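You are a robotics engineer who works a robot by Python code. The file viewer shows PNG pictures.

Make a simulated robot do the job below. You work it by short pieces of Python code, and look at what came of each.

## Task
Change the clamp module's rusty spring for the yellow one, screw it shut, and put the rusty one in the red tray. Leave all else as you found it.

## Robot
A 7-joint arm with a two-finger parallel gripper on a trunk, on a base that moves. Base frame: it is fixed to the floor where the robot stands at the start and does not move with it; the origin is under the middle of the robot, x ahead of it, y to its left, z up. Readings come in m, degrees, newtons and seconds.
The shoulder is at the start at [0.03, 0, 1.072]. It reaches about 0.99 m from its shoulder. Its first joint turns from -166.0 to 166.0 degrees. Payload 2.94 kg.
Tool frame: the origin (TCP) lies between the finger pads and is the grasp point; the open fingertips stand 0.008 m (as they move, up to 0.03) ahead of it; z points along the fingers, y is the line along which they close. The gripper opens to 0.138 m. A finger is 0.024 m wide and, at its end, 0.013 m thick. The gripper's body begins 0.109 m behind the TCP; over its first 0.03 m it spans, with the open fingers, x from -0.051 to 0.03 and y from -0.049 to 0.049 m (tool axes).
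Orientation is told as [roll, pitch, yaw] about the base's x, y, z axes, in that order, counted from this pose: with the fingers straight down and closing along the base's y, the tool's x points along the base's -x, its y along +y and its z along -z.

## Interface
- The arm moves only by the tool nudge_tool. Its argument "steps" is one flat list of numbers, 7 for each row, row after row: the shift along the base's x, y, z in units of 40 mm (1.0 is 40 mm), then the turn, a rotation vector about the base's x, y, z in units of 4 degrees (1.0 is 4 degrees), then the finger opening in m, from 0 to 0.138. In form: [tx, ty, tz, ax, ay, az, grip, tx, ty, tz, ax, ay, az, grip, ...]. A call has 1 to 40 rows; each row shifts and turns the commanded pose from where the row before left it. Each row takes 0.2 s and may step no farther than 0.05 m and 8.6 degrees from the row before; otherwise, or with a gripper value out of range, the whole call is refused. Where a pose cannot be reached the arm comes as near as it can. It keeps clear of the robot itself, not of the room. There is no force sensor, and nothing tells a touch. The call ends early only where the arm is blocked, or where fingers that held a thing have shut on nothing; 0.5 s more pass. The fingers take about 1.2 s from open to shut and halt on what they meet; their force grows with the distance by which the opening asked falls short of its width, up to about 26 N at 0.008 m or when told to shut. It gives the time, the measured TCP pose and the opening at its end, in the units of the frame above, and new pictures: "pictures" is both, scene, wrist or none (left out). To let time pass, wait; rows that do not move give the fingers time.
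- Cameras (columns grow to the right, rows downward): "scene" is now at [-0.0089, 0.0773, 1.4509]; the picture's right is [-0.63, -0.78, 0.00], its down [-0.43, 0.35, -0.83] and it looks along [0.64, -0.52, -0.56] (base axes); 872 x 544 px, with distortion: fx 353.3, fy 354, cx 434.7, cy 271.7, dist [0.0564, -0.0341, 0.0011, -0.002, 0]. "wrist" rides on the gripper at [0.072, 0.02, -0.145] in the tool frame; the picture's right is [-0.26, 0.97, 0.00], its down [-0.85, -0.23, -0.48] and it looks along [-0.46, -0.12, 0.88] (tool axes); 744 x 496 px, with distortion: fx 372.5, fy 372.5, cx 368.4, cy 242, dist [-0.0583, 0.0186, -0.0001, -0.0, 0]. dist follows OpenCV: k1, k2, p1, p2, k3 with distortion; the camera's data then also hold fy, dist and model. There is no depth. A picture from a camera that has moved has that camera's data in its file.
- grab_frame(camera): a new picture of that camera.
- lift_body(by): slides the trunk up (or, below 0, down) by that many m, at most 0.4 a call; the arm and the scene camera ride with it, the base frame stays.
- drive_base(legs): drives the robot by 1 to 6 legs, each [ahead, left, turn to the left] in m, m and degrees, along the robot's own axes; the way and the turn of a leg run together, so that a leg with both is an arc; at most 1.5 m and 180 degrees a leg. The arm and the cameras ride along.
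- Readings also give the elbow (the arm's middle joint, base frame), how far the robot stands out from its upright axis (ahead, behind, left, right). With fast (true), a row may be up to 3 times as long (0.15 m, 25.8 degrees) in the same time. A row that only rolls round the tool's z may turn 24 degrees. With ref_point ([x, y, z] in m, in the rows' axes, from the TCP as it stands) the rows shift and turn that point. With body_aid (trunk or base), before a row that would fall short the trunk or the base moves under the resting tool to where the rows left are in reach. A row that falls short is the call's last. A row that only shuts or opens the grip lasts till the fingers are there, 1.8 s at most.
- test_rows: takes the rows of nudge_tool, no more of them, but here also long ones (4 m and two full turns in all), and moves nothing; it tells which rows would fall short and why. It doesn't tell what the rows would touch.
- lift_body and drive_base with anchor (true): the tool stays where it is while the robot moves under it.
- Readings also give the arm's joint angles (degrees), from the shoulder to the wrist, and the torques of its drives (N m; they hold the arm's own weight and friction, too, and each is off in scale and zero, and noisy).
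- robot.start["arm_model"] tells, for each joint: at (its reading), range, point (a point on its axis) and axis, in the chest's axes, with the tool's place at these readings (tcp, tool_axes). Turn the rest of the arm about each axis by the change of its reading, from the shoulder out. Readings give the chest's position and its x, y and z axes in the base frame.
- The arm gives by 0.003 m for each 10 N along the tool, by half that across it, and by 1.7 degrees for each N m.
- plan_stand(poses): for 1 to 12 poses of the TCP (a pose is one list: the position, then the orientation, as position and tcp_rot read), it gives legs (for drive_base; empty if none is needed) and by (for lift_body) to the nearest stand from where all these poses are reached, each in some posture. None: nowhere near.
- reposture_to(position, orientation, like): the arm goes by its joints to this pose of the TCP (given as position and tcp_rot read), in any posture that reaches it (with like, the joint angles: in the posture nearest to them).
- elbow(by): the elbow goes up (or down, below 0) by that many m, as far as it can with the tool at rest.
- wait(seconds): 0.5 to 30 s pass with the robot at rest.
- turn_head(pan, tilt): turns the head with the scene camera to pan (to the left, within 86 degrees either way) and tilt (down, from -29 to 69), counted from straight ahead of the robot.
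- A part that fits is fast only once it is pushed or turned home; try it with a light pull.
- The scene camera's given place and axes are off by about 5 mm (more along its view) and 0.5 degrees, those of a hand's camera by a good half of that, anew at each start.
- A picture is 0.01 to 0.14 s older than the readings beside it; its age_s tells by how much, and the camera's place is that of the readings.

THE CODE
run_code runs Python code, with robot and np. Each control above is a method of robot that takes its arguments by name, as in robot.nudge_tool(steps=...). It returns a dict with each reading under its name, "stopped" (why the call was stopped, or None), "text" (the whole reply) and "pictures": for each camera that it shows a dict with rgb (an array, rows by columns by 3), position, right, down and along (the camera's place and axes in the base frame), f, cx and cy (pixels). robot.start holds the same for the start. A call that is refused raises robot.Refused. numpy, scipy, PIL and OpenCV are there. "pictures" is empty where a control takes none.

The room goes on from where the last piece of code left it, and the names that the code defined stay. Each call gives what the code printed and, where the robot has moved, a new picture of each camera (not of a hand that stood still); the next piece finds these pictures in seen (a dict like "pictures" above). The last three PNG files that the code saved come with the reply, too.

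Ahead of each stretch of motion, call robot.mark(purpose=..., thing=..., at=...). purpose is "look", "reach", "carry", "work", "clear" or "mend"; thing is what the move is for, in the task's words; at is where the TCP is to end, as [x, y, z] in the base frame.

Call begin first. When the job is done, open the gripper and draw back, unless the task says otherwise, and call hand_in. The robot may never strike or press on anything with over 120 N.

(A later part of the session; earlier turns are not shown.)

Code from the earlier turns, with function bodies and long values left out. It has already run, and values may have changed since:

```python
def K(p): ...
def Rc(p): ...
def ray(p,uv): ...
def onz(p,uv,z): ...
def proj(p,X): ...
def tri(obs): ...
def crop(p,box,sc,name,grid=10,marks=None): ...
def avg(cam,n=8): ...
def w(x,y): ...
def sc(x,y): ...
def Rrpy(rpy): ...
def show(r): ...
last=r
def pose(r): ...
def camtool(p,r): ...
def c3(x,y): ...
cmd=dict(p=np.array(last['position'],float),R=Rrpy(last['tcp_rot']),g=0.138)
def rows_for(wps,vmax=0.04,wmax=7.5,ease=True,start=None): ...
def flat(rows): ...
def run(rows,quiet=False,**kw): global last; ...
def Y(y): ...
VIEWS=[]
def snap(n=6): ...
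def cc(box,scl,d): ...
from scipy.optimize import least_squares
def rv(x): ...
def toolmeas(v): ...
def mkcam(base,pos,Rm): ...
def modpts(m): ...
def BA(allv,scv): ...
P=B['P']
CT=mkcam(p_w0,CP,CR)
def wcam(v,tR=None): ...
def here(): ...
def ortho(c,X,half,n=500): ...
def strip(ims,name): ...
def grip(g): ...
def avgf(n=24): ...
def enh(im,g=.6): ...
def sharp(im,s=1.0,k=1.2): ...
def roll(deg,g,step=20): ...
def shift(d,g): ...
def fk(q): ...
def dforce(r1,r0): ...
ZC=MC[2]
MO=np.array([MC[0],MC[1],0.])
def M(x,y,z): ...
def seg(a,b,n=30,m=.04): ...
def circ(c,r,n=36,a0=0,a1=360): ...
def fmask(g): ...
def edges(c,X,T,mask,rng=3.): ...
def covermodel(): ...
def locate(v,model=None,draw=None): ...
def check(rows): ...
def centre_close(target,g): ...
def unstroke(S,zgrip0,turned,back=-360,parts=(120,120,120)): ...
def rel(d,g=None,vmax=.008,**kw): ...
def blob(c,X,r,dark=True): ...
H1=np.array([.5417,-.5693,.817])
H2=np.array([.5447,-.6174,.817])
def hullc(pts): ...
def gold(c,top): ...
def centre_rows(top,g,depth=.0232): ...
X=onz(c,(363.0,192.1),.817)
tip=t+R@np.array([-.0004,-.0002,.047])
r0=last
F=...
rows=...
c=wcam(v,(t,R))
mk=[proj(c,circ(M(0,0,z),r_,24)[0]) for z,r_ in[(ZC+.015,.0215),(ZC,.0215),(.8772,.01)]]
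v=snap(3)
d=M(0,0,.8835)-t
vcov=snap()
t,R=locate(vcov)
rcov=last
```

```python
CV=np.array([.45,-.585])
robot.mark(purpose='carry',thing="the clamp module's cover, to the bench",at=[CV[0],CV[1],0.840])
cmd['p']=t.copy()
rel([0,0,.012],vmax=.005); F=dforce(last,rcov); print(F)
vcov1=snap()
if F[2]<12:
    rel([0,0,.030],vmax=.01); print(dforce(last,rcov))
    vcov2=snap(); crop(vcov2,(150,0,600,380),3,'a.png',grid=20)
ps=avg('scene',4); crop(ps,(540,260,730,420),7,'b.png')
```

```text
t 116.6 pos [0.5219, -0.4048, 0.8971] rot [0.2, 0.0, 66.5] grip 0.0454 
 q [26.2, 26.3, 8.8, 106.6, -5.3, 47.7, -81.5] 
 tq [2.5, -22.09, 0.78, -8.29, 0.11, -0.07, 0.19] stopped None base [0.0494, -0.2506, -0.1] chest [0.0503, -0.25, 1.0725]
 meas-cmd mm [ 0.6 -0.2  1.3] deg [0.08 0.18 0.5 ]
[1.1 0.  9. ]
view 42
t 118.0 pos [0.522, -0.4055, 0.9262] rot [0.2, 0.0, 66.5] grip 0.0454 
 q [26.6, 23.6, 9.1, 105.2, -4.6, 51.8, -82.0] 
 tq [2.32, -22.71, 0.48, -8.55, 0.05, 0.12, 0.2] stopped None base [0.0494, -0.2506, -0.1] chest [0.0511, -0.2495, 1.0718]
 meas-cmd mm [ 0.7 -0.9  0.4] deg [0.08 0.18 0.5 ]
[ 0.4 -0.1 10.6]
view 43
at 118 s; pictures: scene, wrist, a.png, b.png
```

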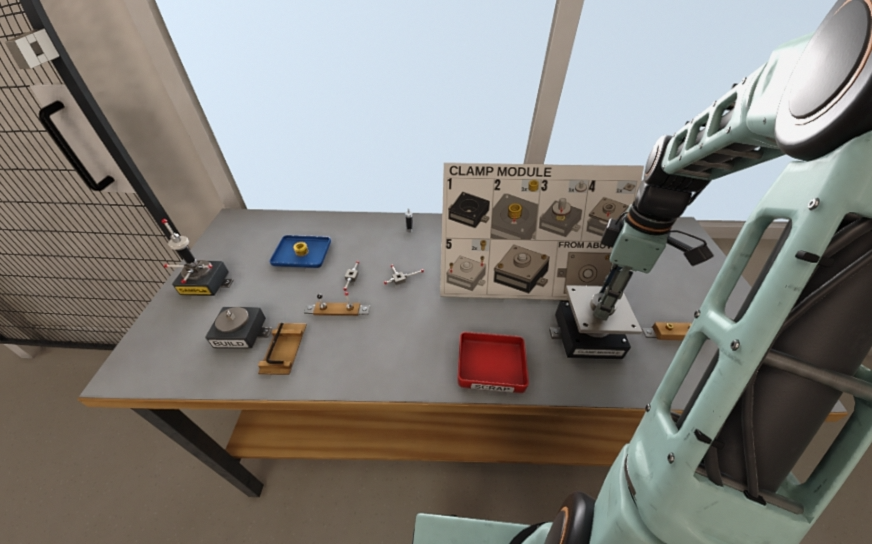

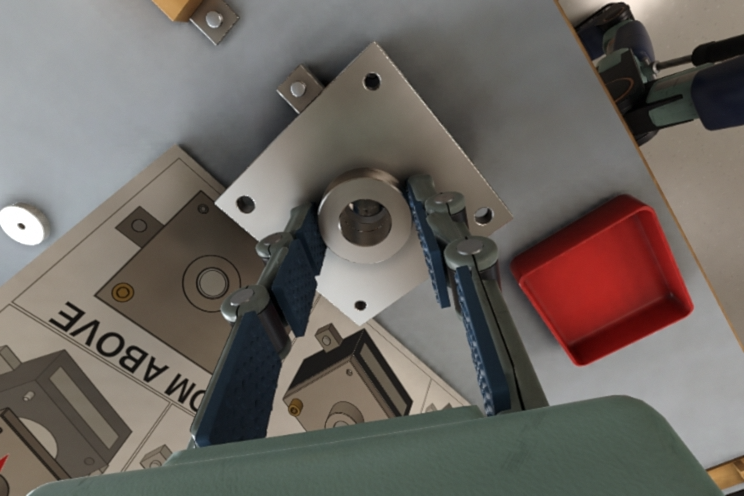

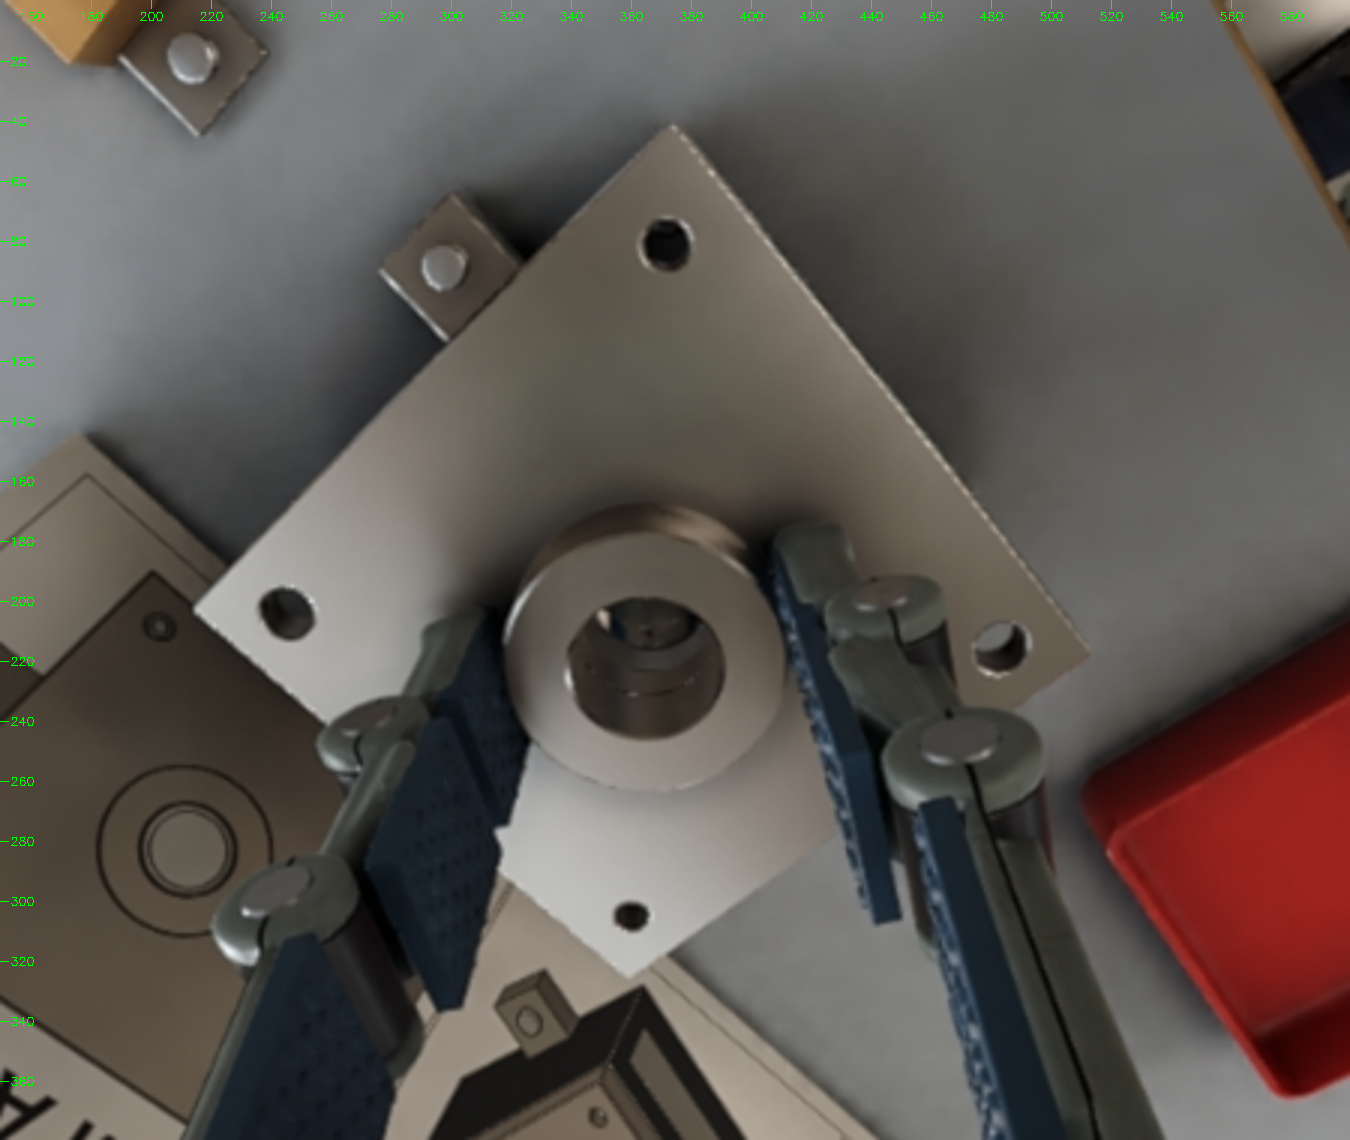

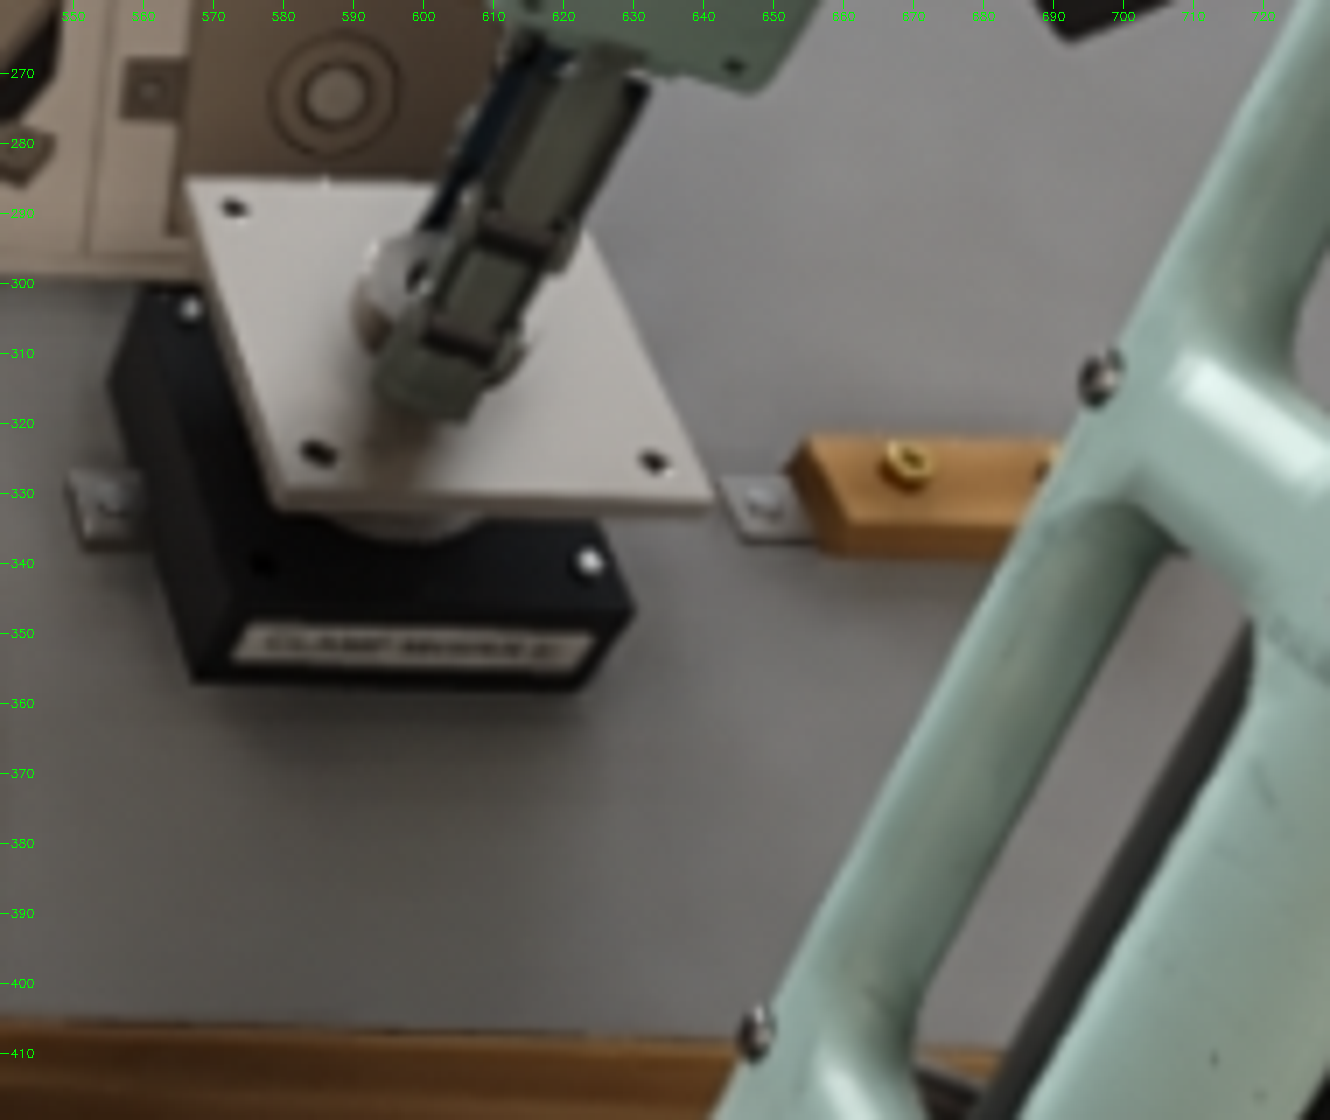

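```python
ZT=.7997
c=wcam(VIEWS[37]); e1,e2=onz(c,(695,0),ZT),onz(c,(545,405),ZT); print('edge',e1,e2,'rack front',onz(c,(393.5,158),.817))
xe=np.interp(CV[1],[e1[1],e2[1]],[e1[0],e2[0]]); print('edge x',xe)
CV=np.array([.447,-.585]); assert CV[0]-.056>xe+.01
rows=rows_for([([.515,-.425,.932],Y(66),0),([.462,-.555,.925],Y(66),0),([CV[0],CV[1],.89],Y(66),0),([CV[0],CV[1],.848],Y(66),0)],vmax=.025)
check(rows); run(rows); r0=last
rel([0,0,.8385-here()[0][2]],vmax=.003); print(dforce(last,r0)); v=snap(3); print(toolmeas(v)[0])
```

```text
edge [ 0.3871 -0.7305  0.7997] [ 0.3652 -0.4256  0.7997] rack front [ 0.5302 -0.6386  0.817 ]
edge x 0.3766443126073575
t 120.9 pos [0.4463, -0.5862, 0.8502] rot [0.0, 0.3, 66.1] grip 0.0454 
 q [45.4, 34.2, 4.3, 102.1, -4.0, 43.7, -105.3] 
 tq [2.36, -25.07, 0.81, -7.6, 0.01, 0.14, 0.24] stopped None base [0.0494, -0.2506, -0.1] chest [0.051, -0.2497, 1.0718]
 meas-cmd mm [-0.7 -1.2  2.2] deg [-0.27  0.12  0.1 ]
t 122.0 pos [0.4475, -0.5867, 0.8405] rot [0.0, 0.3, 66.1] grip 0.0454 
 q [45.3, 35.3, 4.2, 102.1, -4.1, 42.7, -105.1] 
 tq [1.45, -21.26, 0.58, -6.86, 0.17, -0.32, 0.3] stopped None base [0.0494, -0.2506, -0.1] chest [0.0496, -0.2495, 1.0736]
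 meas-cmd mm [ 0.5 -1.7  3.5] deg [-0.27  0.12  0.1 ]
[ 1.7 -0.6 -7.7]
view 44
[ 0.448  -0.5862  0.8409]
at 122 s; pictures: scene, wrist
```

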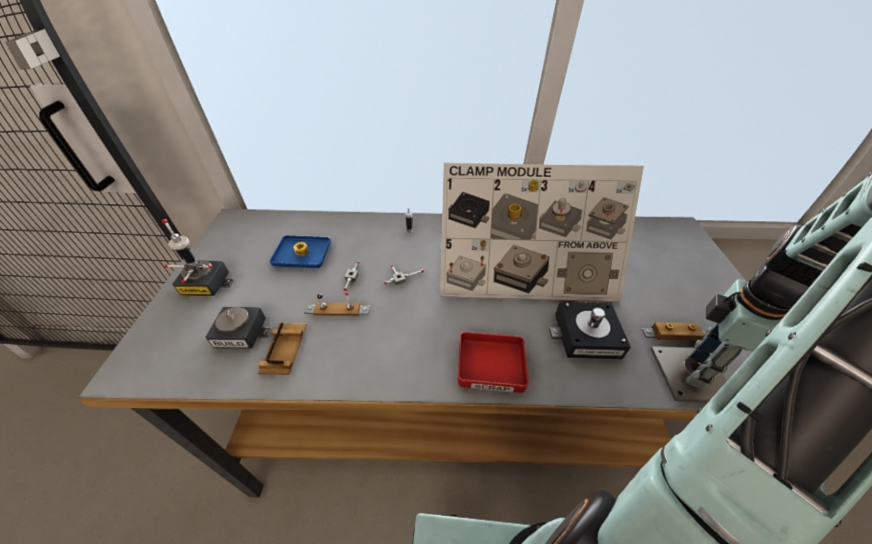

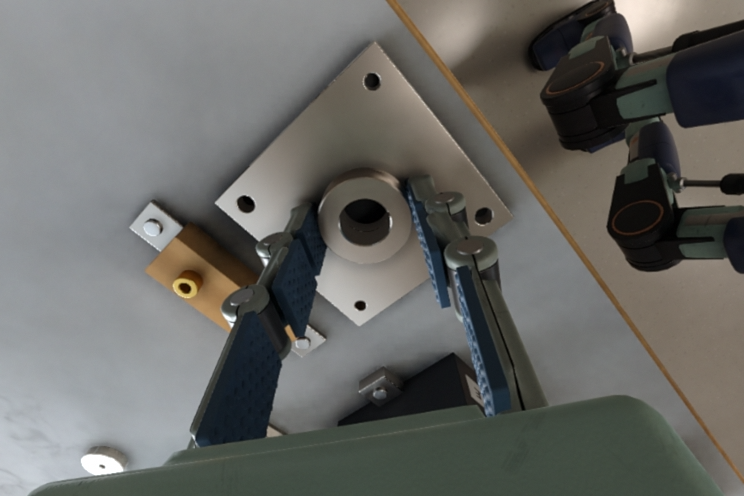

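```python
vcovdown=v; tcovdown=toolmeas(v)[0]
robot.mark(purpose='clear',thing='cover on the bench',at=[CV[0],CV[1],0.87])
run(grip(.058),quiet=True); cmd['p']=here()[0]; print(cmd['p'])
robot.mark(purpose='reach',thing='piston of the clamp module',at=[MO[0],MO[1],0.882])
rows=rows_for([([CV[0],CV[1],.87],Y(66),.058),([.46,-.555,.915],Y(66),.058),([MO[0]-.01,MO[1]-.03,.925],Y(66),.036),([MO[0],MO[1],.918],Y(66),.036)],vmax=.035)
check(rows); run(rows)
v=snap(); t,R=toolmeas(v); c=wcam(v); print(t)
ZB=ZC-.008
mk=[proj(c,circ(M(0,0,z),r_,24)[0]) for z,r_ in[(ZB,.035),(.8772,.0105)]]
crop(v,(200,30,540,330),4,'a.png',marks=np.vstack(mk+[proj(c,[P[k]-[0,0,.008] for k in('FL','FR','BR','BL','DF','DB')])]))
```

```text
[ 0.4483 -0.586   0.8397]
t 125.2 pos [0.5204, -0.4053, 0.9175] rot [-0.1, 0.1, 66.1] grip 0.0357 
 q [26.3, 24.1, 9.0, 106.3, -5.0, 49.9, -81.2] 
 tq [2.55, -17.07, 0.42, -5.58, 0.17, 0.15, 0.19] stopped None base [0.0494, -0.2506, -0.1] chest [0.0496, -0.2494, 1.0734]
 meas-cmd mm [-0.7 -0.6 -0.5] deg [-0.13 -0.05  0.1 ]
view 45
[ 0.5208 -0.4054  0.9177]
at 125 s; pictures: scene, wrist, a.png
```

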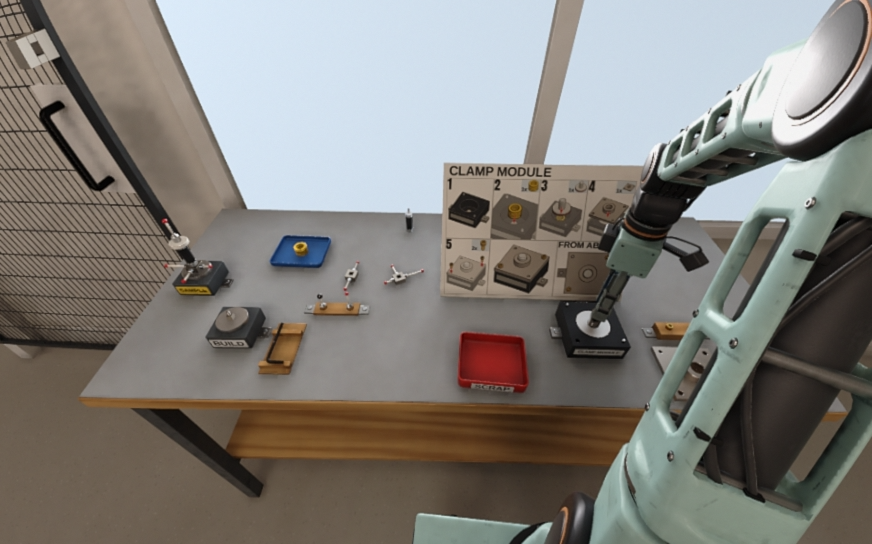

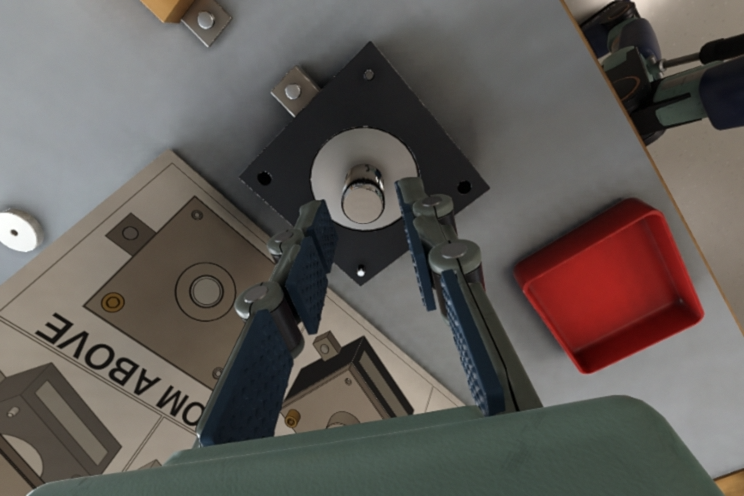

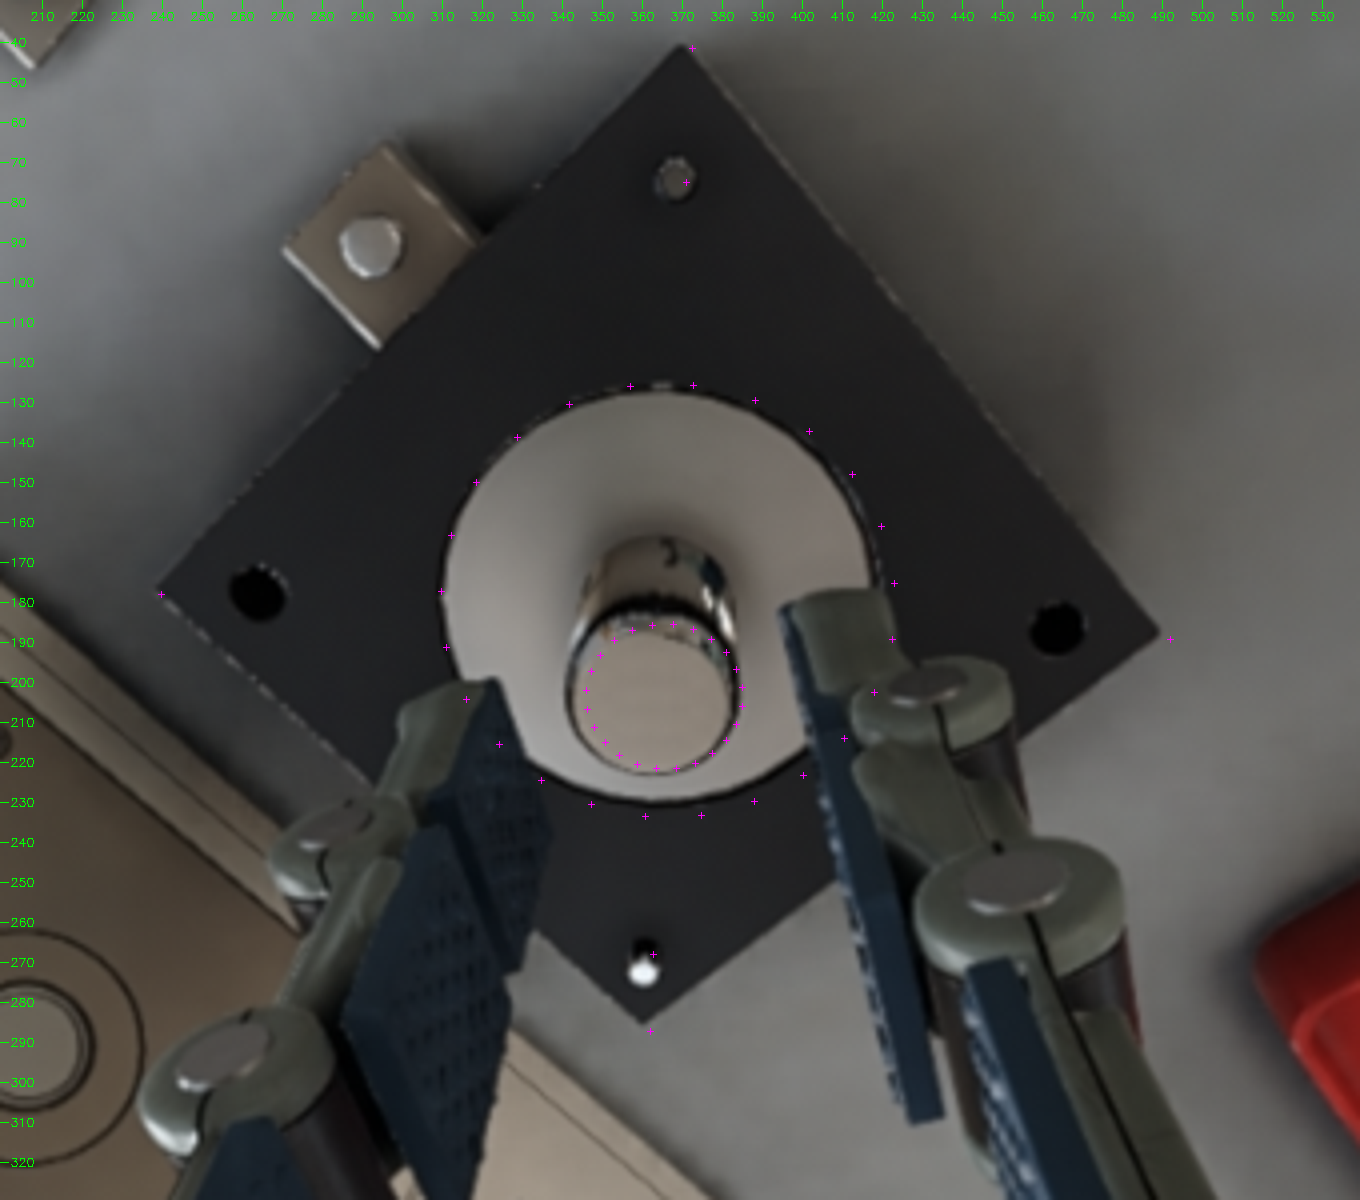

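```python
ZB=.8438; v45=v
def basemodel():
    X,T=covermodel(); X=X.copy(); X[:,2]=ZB; return X,T
t,R=locate(v,basemodel()); c=wcam(v,(t,R))
for k in('S1','S2'): print(k,blob(c,[*P[k][:2],ZB],.0042),P[k])
print('rod',onz(c,(362.9,203.8),.8772))
cmd['p']=t.copy()
run(rows_for([([MO[0],MO[1],.8835],Y(66),.034)],vmax=.012),quiet=True)
v=snap(3); t,R=locate(v,basemodel()); d=M(0,0,.8835)-t; print(d)
run((shift(d,.034) if np.abs(d).max()>.0007 else [])+grip(0))
vpis=snap(); tpis,R=locate(vpis,basemodel()); rpis=last; cmd['p']=tpis.copy()
PS=np.array([.548,-.255])
robot.mark(purpose='carry',thing='piston, to the bench',at=[PS[0],PS[1],0.85])
rel([0,0,.016],vmax=.005); F=dforce(last,rpis); print(F)
vpis1=snap(); locate(vpis1,basemodel())
if F[2]<10:
    rel([0,0,.022],vmax=.01); print(dforce(last,rpis))
ps=avg('scene',4); crop(ps,(540,260,660,370),10,'b.png')
```

```text
located [ 0.5202 -0.4039  0.918 ] corr mm [-0.57  1.51  0.28] [ 0.    0.   -0.02] n 82 rms px 0.32
S1 (array([ 0.4748, -0.3634,  0.8438]), np.float64(0.004160652476890937)) [ 0.4745 -0.3637  0.8598]
S2 (array([ 0.5682, -0.4453,  0.8438]), np.float64(0.004182044147339728)) [ 0.5677 -0.4456  0.8598]
rod [ 0.5217 -0.4042  0.8772]
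view 46
located [ 0.5211 -0.4048  0.8839] corr mm [-0.61  1.19  1.42] [-0.01 -0.   -0.04] n 73 rms px 0.45
[ 0.      0.0001 -0.0004]
t 127.0 pos [0.5215, -0.4054, 0.8826] rot [-0.1, 0.1, 66.1] grip 0.0243 
 q [26.1, 27.5, 8.6, 107.5, -5.7, 45.3, -80.7] 
 tq [2.45, -16.91, 0.53, -5.35, 0.09, 0.33, 0.27] stopped None base [0.0494, -0.2506, -0.1] chest [0.0496, -0.2494, 1.0734]
 meas-cmd mm [ 0.4 -0.7 -0.9] deg [-0.13 -0.05  0.1 ]
view 47
located [ 0.5213 -0.4048  0.8838] corr mm [-0.55  1.26  1.37] [-0.   -0.   -0.04] n 73 rms px 0.56
t 128.3 pos [0.5219, -0.4047, 0.8986] rot [-0.1, 0.1, 66.1] grip 0.0243 
 q [26.3, 25.8, 8.9, 107.0, -5.3, 47.5, -81.0] 
 tq [2.63, -18.59, 0.35, -6.29, 0.15, 0.18, 0.27] stopped None base [0.0494, -0.2506, -0.1] chest [0.0497, -0.2494, 1.0734]
 meas-cmd mm [ 0.6  0.1 -1.2] deg [-0.13 -0.05  0.1 ]
[ 0.4 -0.1  3. ]
view 48
located [ 0.5208 -0.4048  0.9003] corr mm [-0.85  0.42  1.95] [-0.   -0.   -0.02] n 71 rms px 0.41
t 129.6 pos [0.5196, -0.4058, 0.9205] rot [-0.1, 0.0, 66.1] grip 0.0243 
 q [26.6, 23.8, 9.1, 105.9, -4.8, 50.6, -81.5] 
 tq [1.53, -17.77, 0.29, -6.43, 0.0, 0.27, 0.25] stopped None base [0.0494, -0.2506, -0.1] chest [0.0498, -0.2494, 1.0734]
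 meas-cmd mm [-1.7 -1.  -1.3] deg [-0.04 -0.09  0.1 ]
[ 0.2 -0.3  2.3]
at 130 s; pictures: scene, wrist, b.png
```

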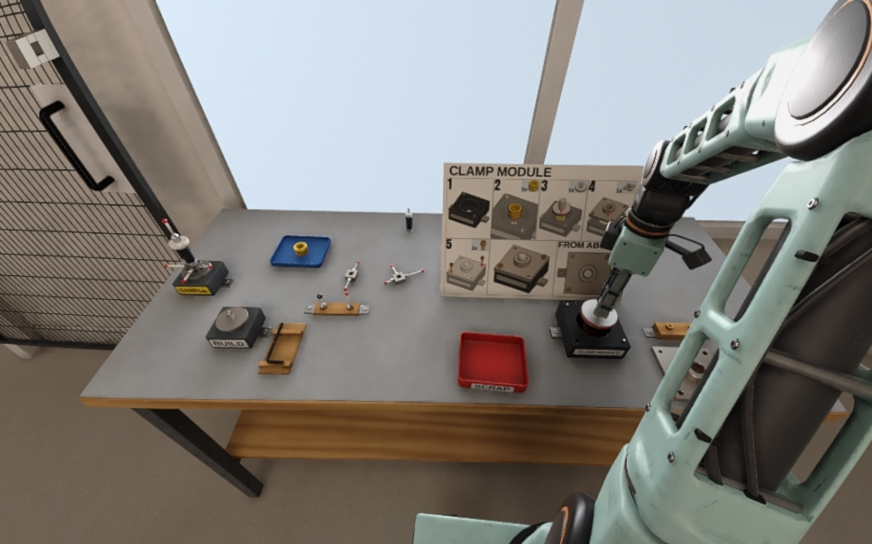

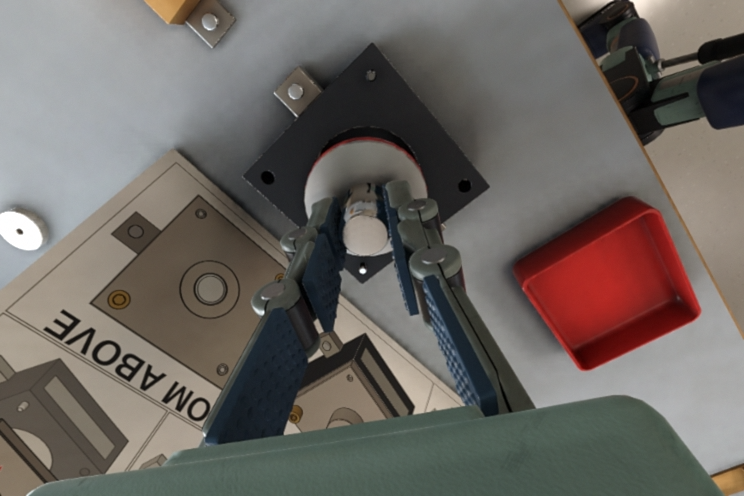

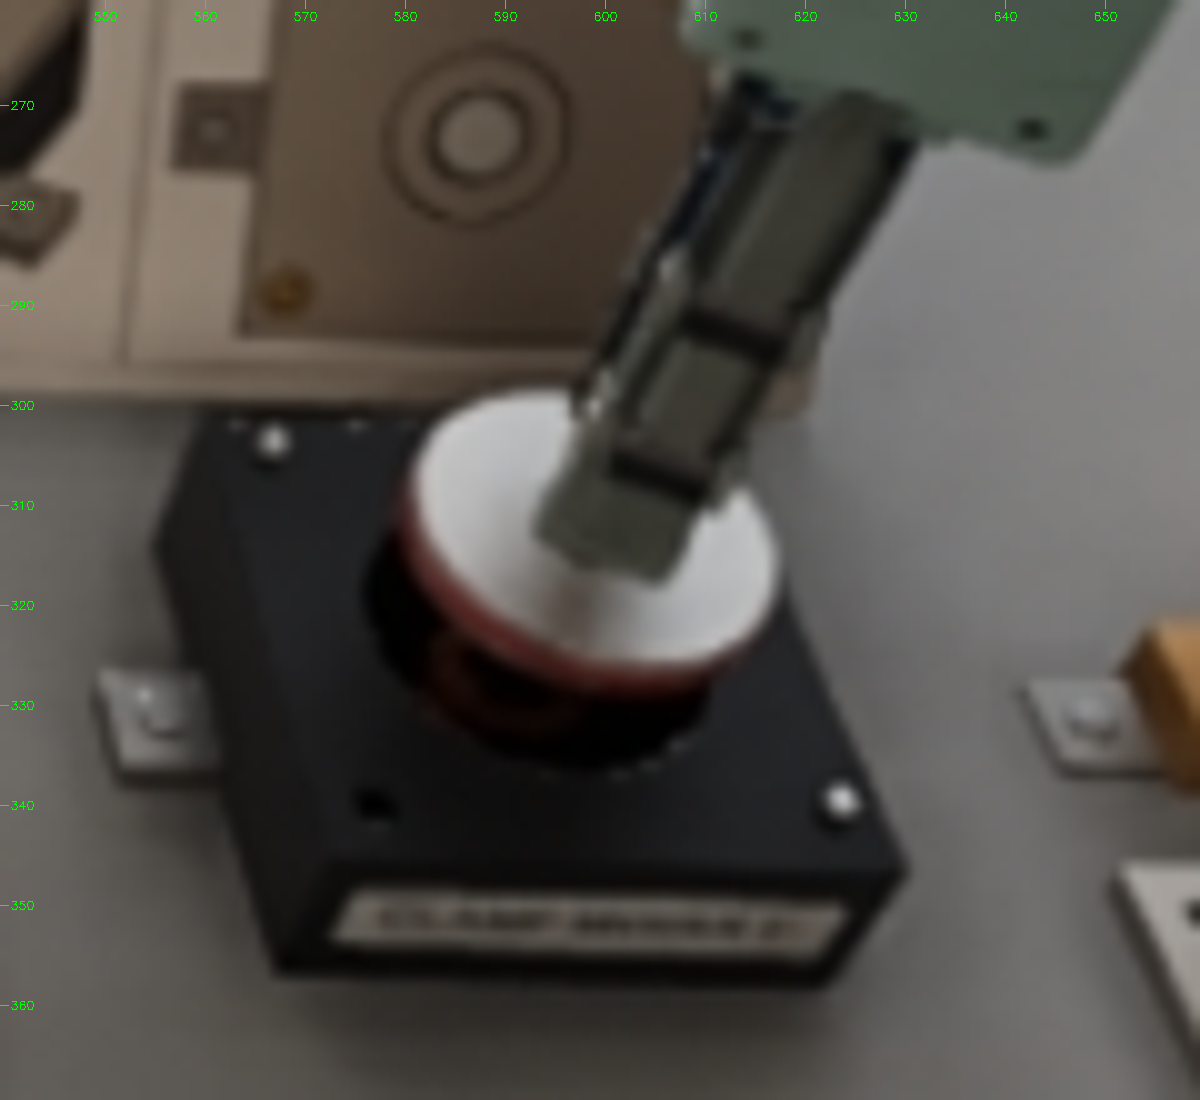

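```python
vpis2=snap(); c=wcam(vpis2); print('tray rim',[onz(c,u,ZT+.028) for u in[(512,268),(640,197),(703,322),(583,371)]],'chart foot',onz(c,(177,149),ZT),onz(c,(462,404),ZT))
rows=rows_for([([.526,-.375,.925],Y(66),0),([PS[0]-.002,PS[1]-.02,.918],Y(66),0),([PS[0],PS[1],.89],Y(66),0),([PS[0],PS[1],.858],Y(66),0)],vmax=.03)
check(rows); run(rows); r0=last
rel([0,0,.849-here()[0][2]],vmax=.003); F=dforce(last,r0); print(F); v=snap(3); print(toolmeas(v)[0])
```

```text
view 49
tray rim [array([ 0.4809, -0.2785,  0.8277]), array([ 0.382 , -0.274 ,  0.8277]), array([ 0.3778, -0.1256,  0.8277]), array([ 0.4828, -0.1363,  0.8277])] chart foot [ 0.6225 -0.4997  0.7997] [ 0.6079 -0.1337  0.7997]
t 131.6 pos [0.5493, -0.2553, 0.857] rot [-0.1, 0.1, 66.1] grip 0.0243 
 q [9.4, 30.6, 11.2, 108.1, -8.6, 42.1, -59.6] 
 tq [2.2, -19.59, 0.82, -5.54, 0.0, 0.2, 0.31] stopped None base [0.0494, -0.2506, -0.1] chest [0.0497, -0.2493, 1.0734]
 meas-cmd mm [ 1.3 -0.3 -1. ] deg [-0.13 -0.05  0.1 ]
t 132.6 pos [0.549, -0.2559, 0.852] rot [-0.1, 0.0, 66.1] grip 0.0243 
 q [9.4, 31.1, 11.1, 108.2, -8.7, 41.5, -59.5] 
 tq [2.52, -14.73, 0.48, -3.06, 0.01, 0.29, 0.22] stopped None base [0.0494, -0.2506, -0.1] chest [0.0493, -0.2494, 1.0735]
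 meas-cmd mm [ 1.  -0.9  1.8] deg [-0.04 -0.09  0.1 ]
[ -0.2  -0.1 -10. ]
view 50
[ 0.5493 -0.2552  0.8519]
at 133 s; pictures: scene, wrist
```

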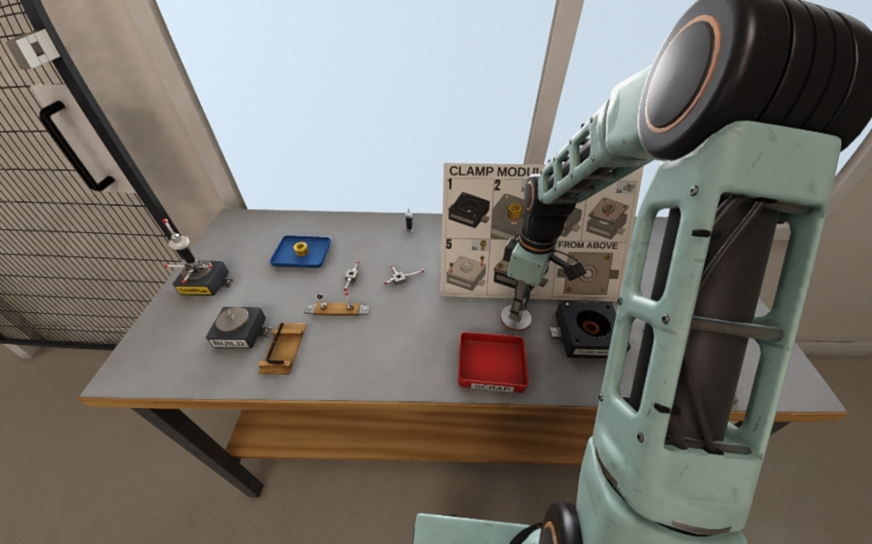

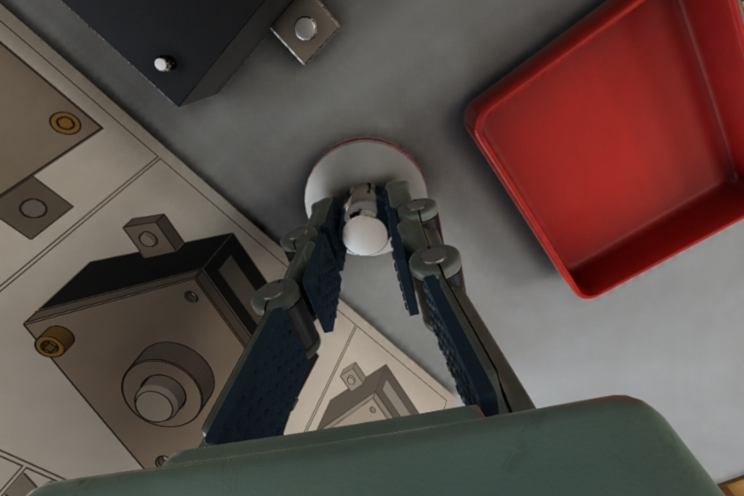

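```python
vpisdown=v; tpisdown=toolmeas(v)[0]
robot.mark(purpose='clear',thing='piston on the bench',at=[PS[0],PS[1],0.885])
run(shift([0,0,.002],0)+grip(.037),quiet=True); cmd['p']=here()[0]; print(cmd['p'])
robot.mark(purpose='reach',thing='rusty spring',at=[MO[0],MO[1],0.853])
rows=rows_for([([PS[0],PS[1],.888],Y(66),.037),([PS[0]-.003,PS[1]-.02,.902],Y(66),.037),([MO[0]+.002,MO[1]+.015,.902],Y(66),.037),([MO[0],MO[1],.892],Y(66),.037)],vmax=.03)
check(rows); run(rows)
v=snap(10); t,R=locate(v,basemodel()); c=wcam(v,(t,R)); vspr=v
mk=[proj(c,circ(M(0,0,z),r_,24)[0]) for z,r_ in[(ZB,.034),(.8315,.0165)]]
crop(enh(v['rgb'],.6),(280,110,450,270),8,'a.png',marks=np.vstack(mk))
```

```text
[ 0.5482 -0.2561  0.8504]
t 135.4 pos [0.5213, -0.4031, 0.893] rot [-0.1, 0.0, 66.1] grip 0.0372 
 q [26.8, 26.5, 9.6, 107.2, -5.8, 46.8, -80.5] 
 tq [1.9, -18.01, 0.14, -5.12, -0.03, 0.02, 0.28] stopped None base [0.0494, -0.2506, -0.1] chest [0.0496, -0.2493, 1.0734]
 meas-cmd mm [0.2 1.6 1. ] deg [-0.04 -0.09  0.1 ]
view 51
located [ 0.5215 -0.4034  0.8945] corr mm [0.15 0.38 1.88] [-0.   -0.01 -0.06] n 79 rms px 0.43
at 135 s; pictures: scene, wrist, a.png
```

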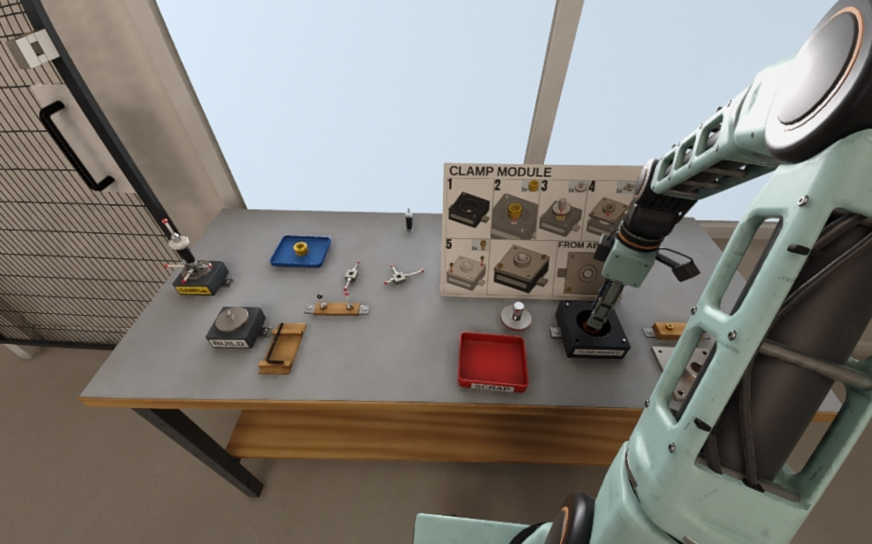

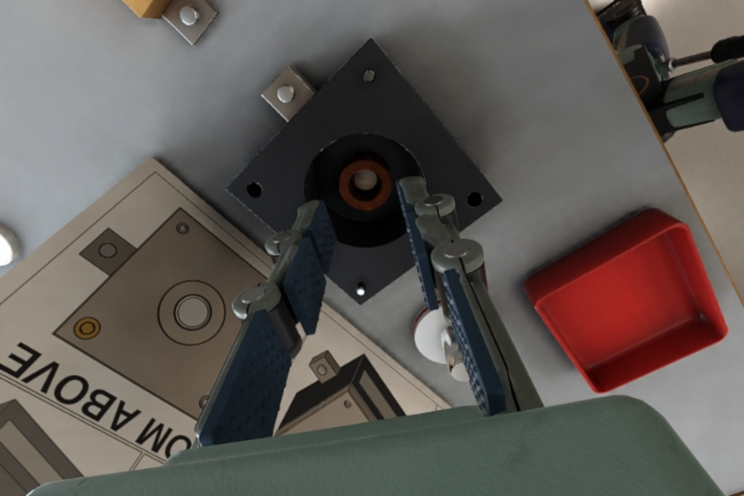

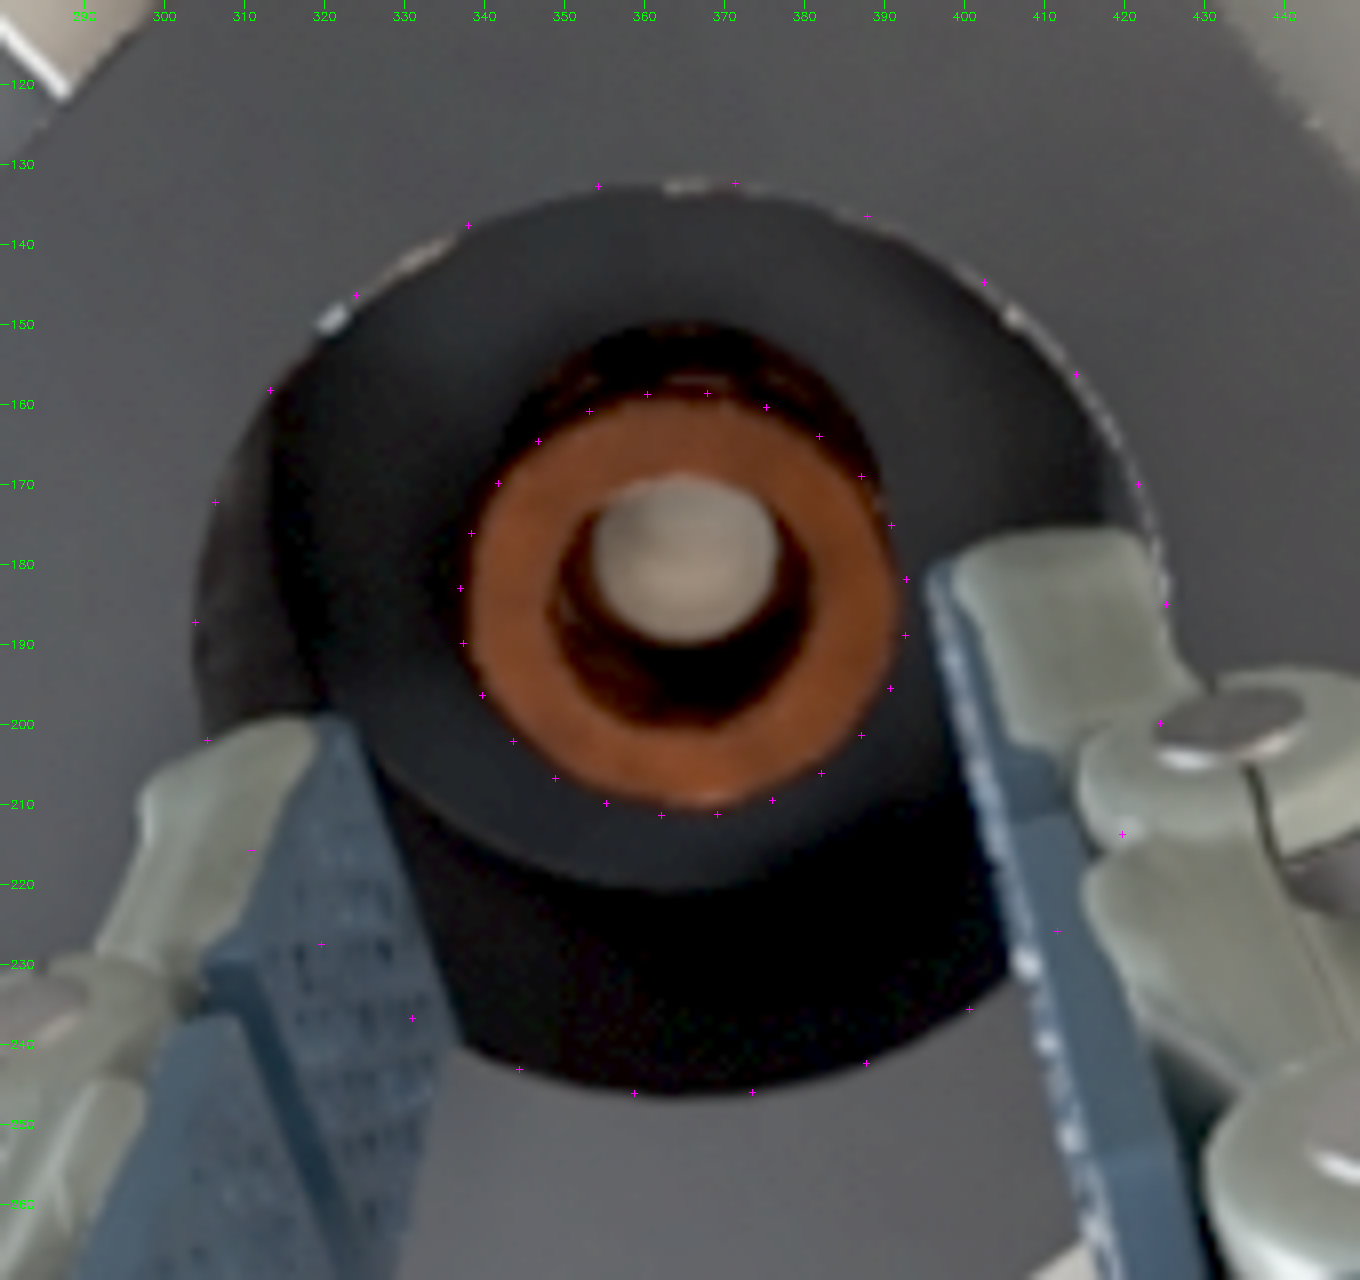

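```python
def sym(uL,uR):
    f=lambda x:np.r_[proj(CT,[x[0],-x[1],x[2]])[0]-uL,proj(CT,x)[0]-uR]
    S=least_squares(f,[.015,.03,0.],x_scale=1e-3); return S.x,S.fun.round(1)
q=cc((290,165),9,dict(L=(92,598),R=(1128,354))); print('cap',sym(q['L'],q['R']),'half opening',.0218/2)
x=sym(q['L'],q['R'])[0]; g=.0372/2; yk=x[1]-.0109
mk=[]
for sg in(1,-1):
    a=np.radians(np.arange(0,360,20))
    mk.append(proj(CT,np.c_[0*a+x[0]-.001,sg*(g+yk+.0095*np.cos(a)),x[2]+.0095*np.sin(a)]))
    mk.append(proj(CT,[[.012,sg*(g+y),z] for y in(0,.013) for z in(.0293,.02,.01,0)]))
crop(enh(v['rgb'],.7),(255,160,470,290),7,'a.png',marks=np.vstack(mk))
```

```text
cap (array([ 0.012 ,  0.025 , -0.0035]), array([ 0.1,  0.2, -0.1, -0.2])) half opening 0.0109
at 135 s; pictures: a.png
```

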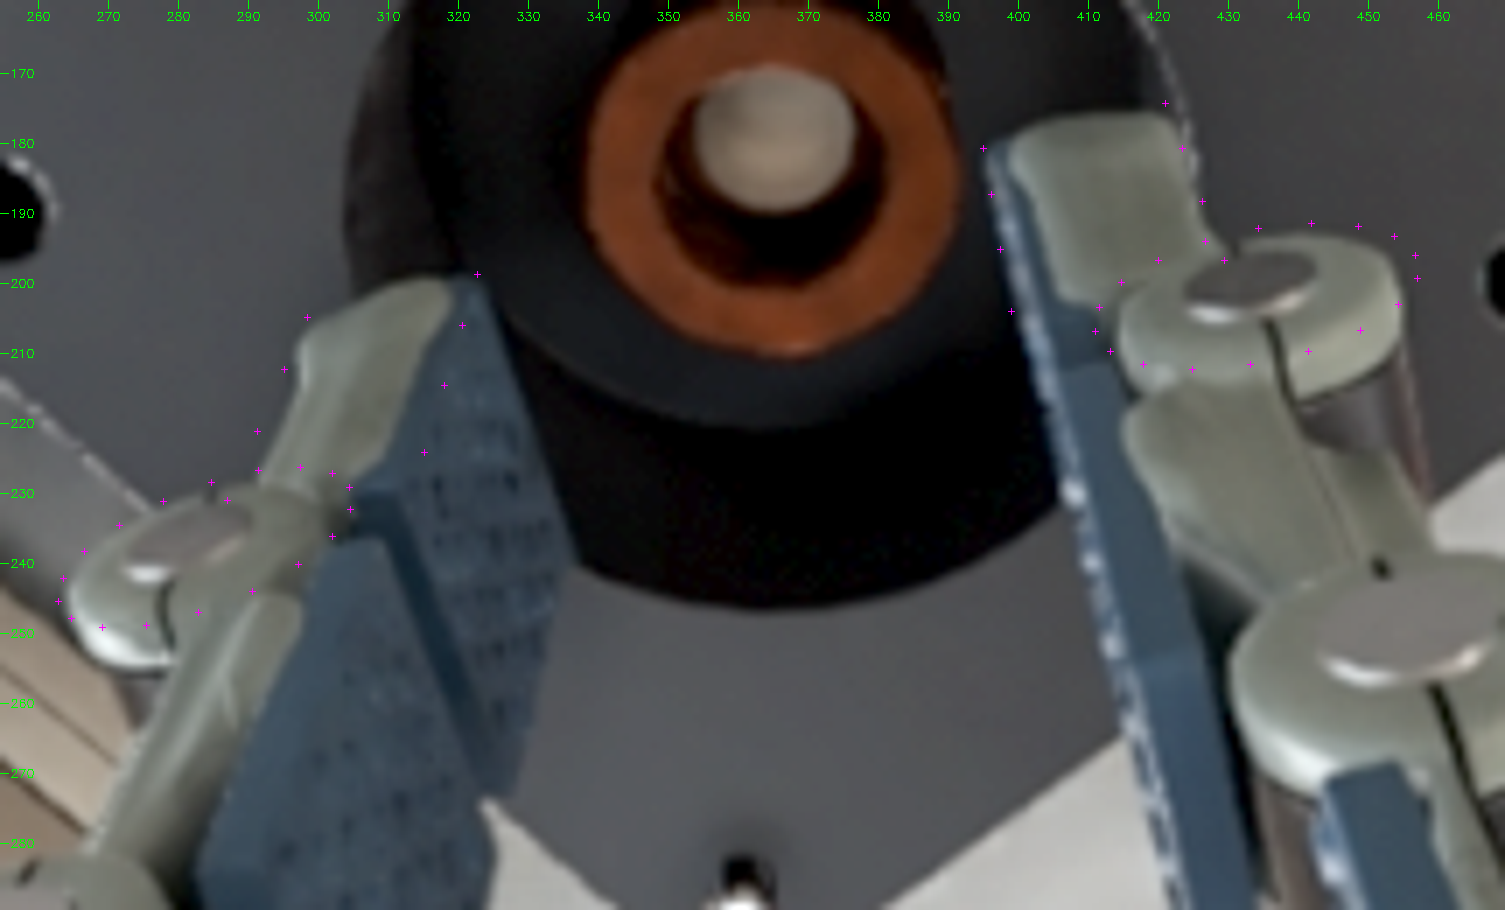

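```python
cmd['p']=t.copy()
run(rows_for([([MO[0],MO[1],.8745],Y(66),.0340)],vmax=.008))
v=snap(8); t,R=locate(v,basemodel()); c=wcam(v,(t,R))
mk=[proj(c,circ(M(0,0,z),r_,24)[0]) for z,r_ in[(ZB,.034),(.8315,.016)]]
print('tip centre - bore centre',(t+R[:,2]*.029-M(0,0,ZB))*1e3)
crop(enh(v['rgb'],.6),(280,110,450,270),8,'a.png',marks=np.vstack(mk))
```

```text
t 136.5 pos [0.5204, -0.4047, 0.8727] rot [-0.1, 0.1, 66.1] grip 0.034 
 q [26.7, 28.5, 9.3, 108.0, -6.3, 43.9, -80.2] 
 tq [2.12, -17.11, 0.29, -4.74, -0.01, 0.11, 0.26] stopped None base [0.0494, -0.2506, -0.1] chest [0.0496, -0.2494, 1.0734]
 meas-cmd mm [-0.7 -0.  -1.8] deg [-0.13 -0.05  0.1 ]
view 52
located [ 0.5207 -0.4047  0.8736] corr mm [0.12 0.38 1.44] [-0.01 -0.01 -0.03] n 70 rms px 0.39
tip centre - bore centre [-0.3945 -0.0778  0.8285]
at 137 s; pictures: scene, wrist, a.png
```

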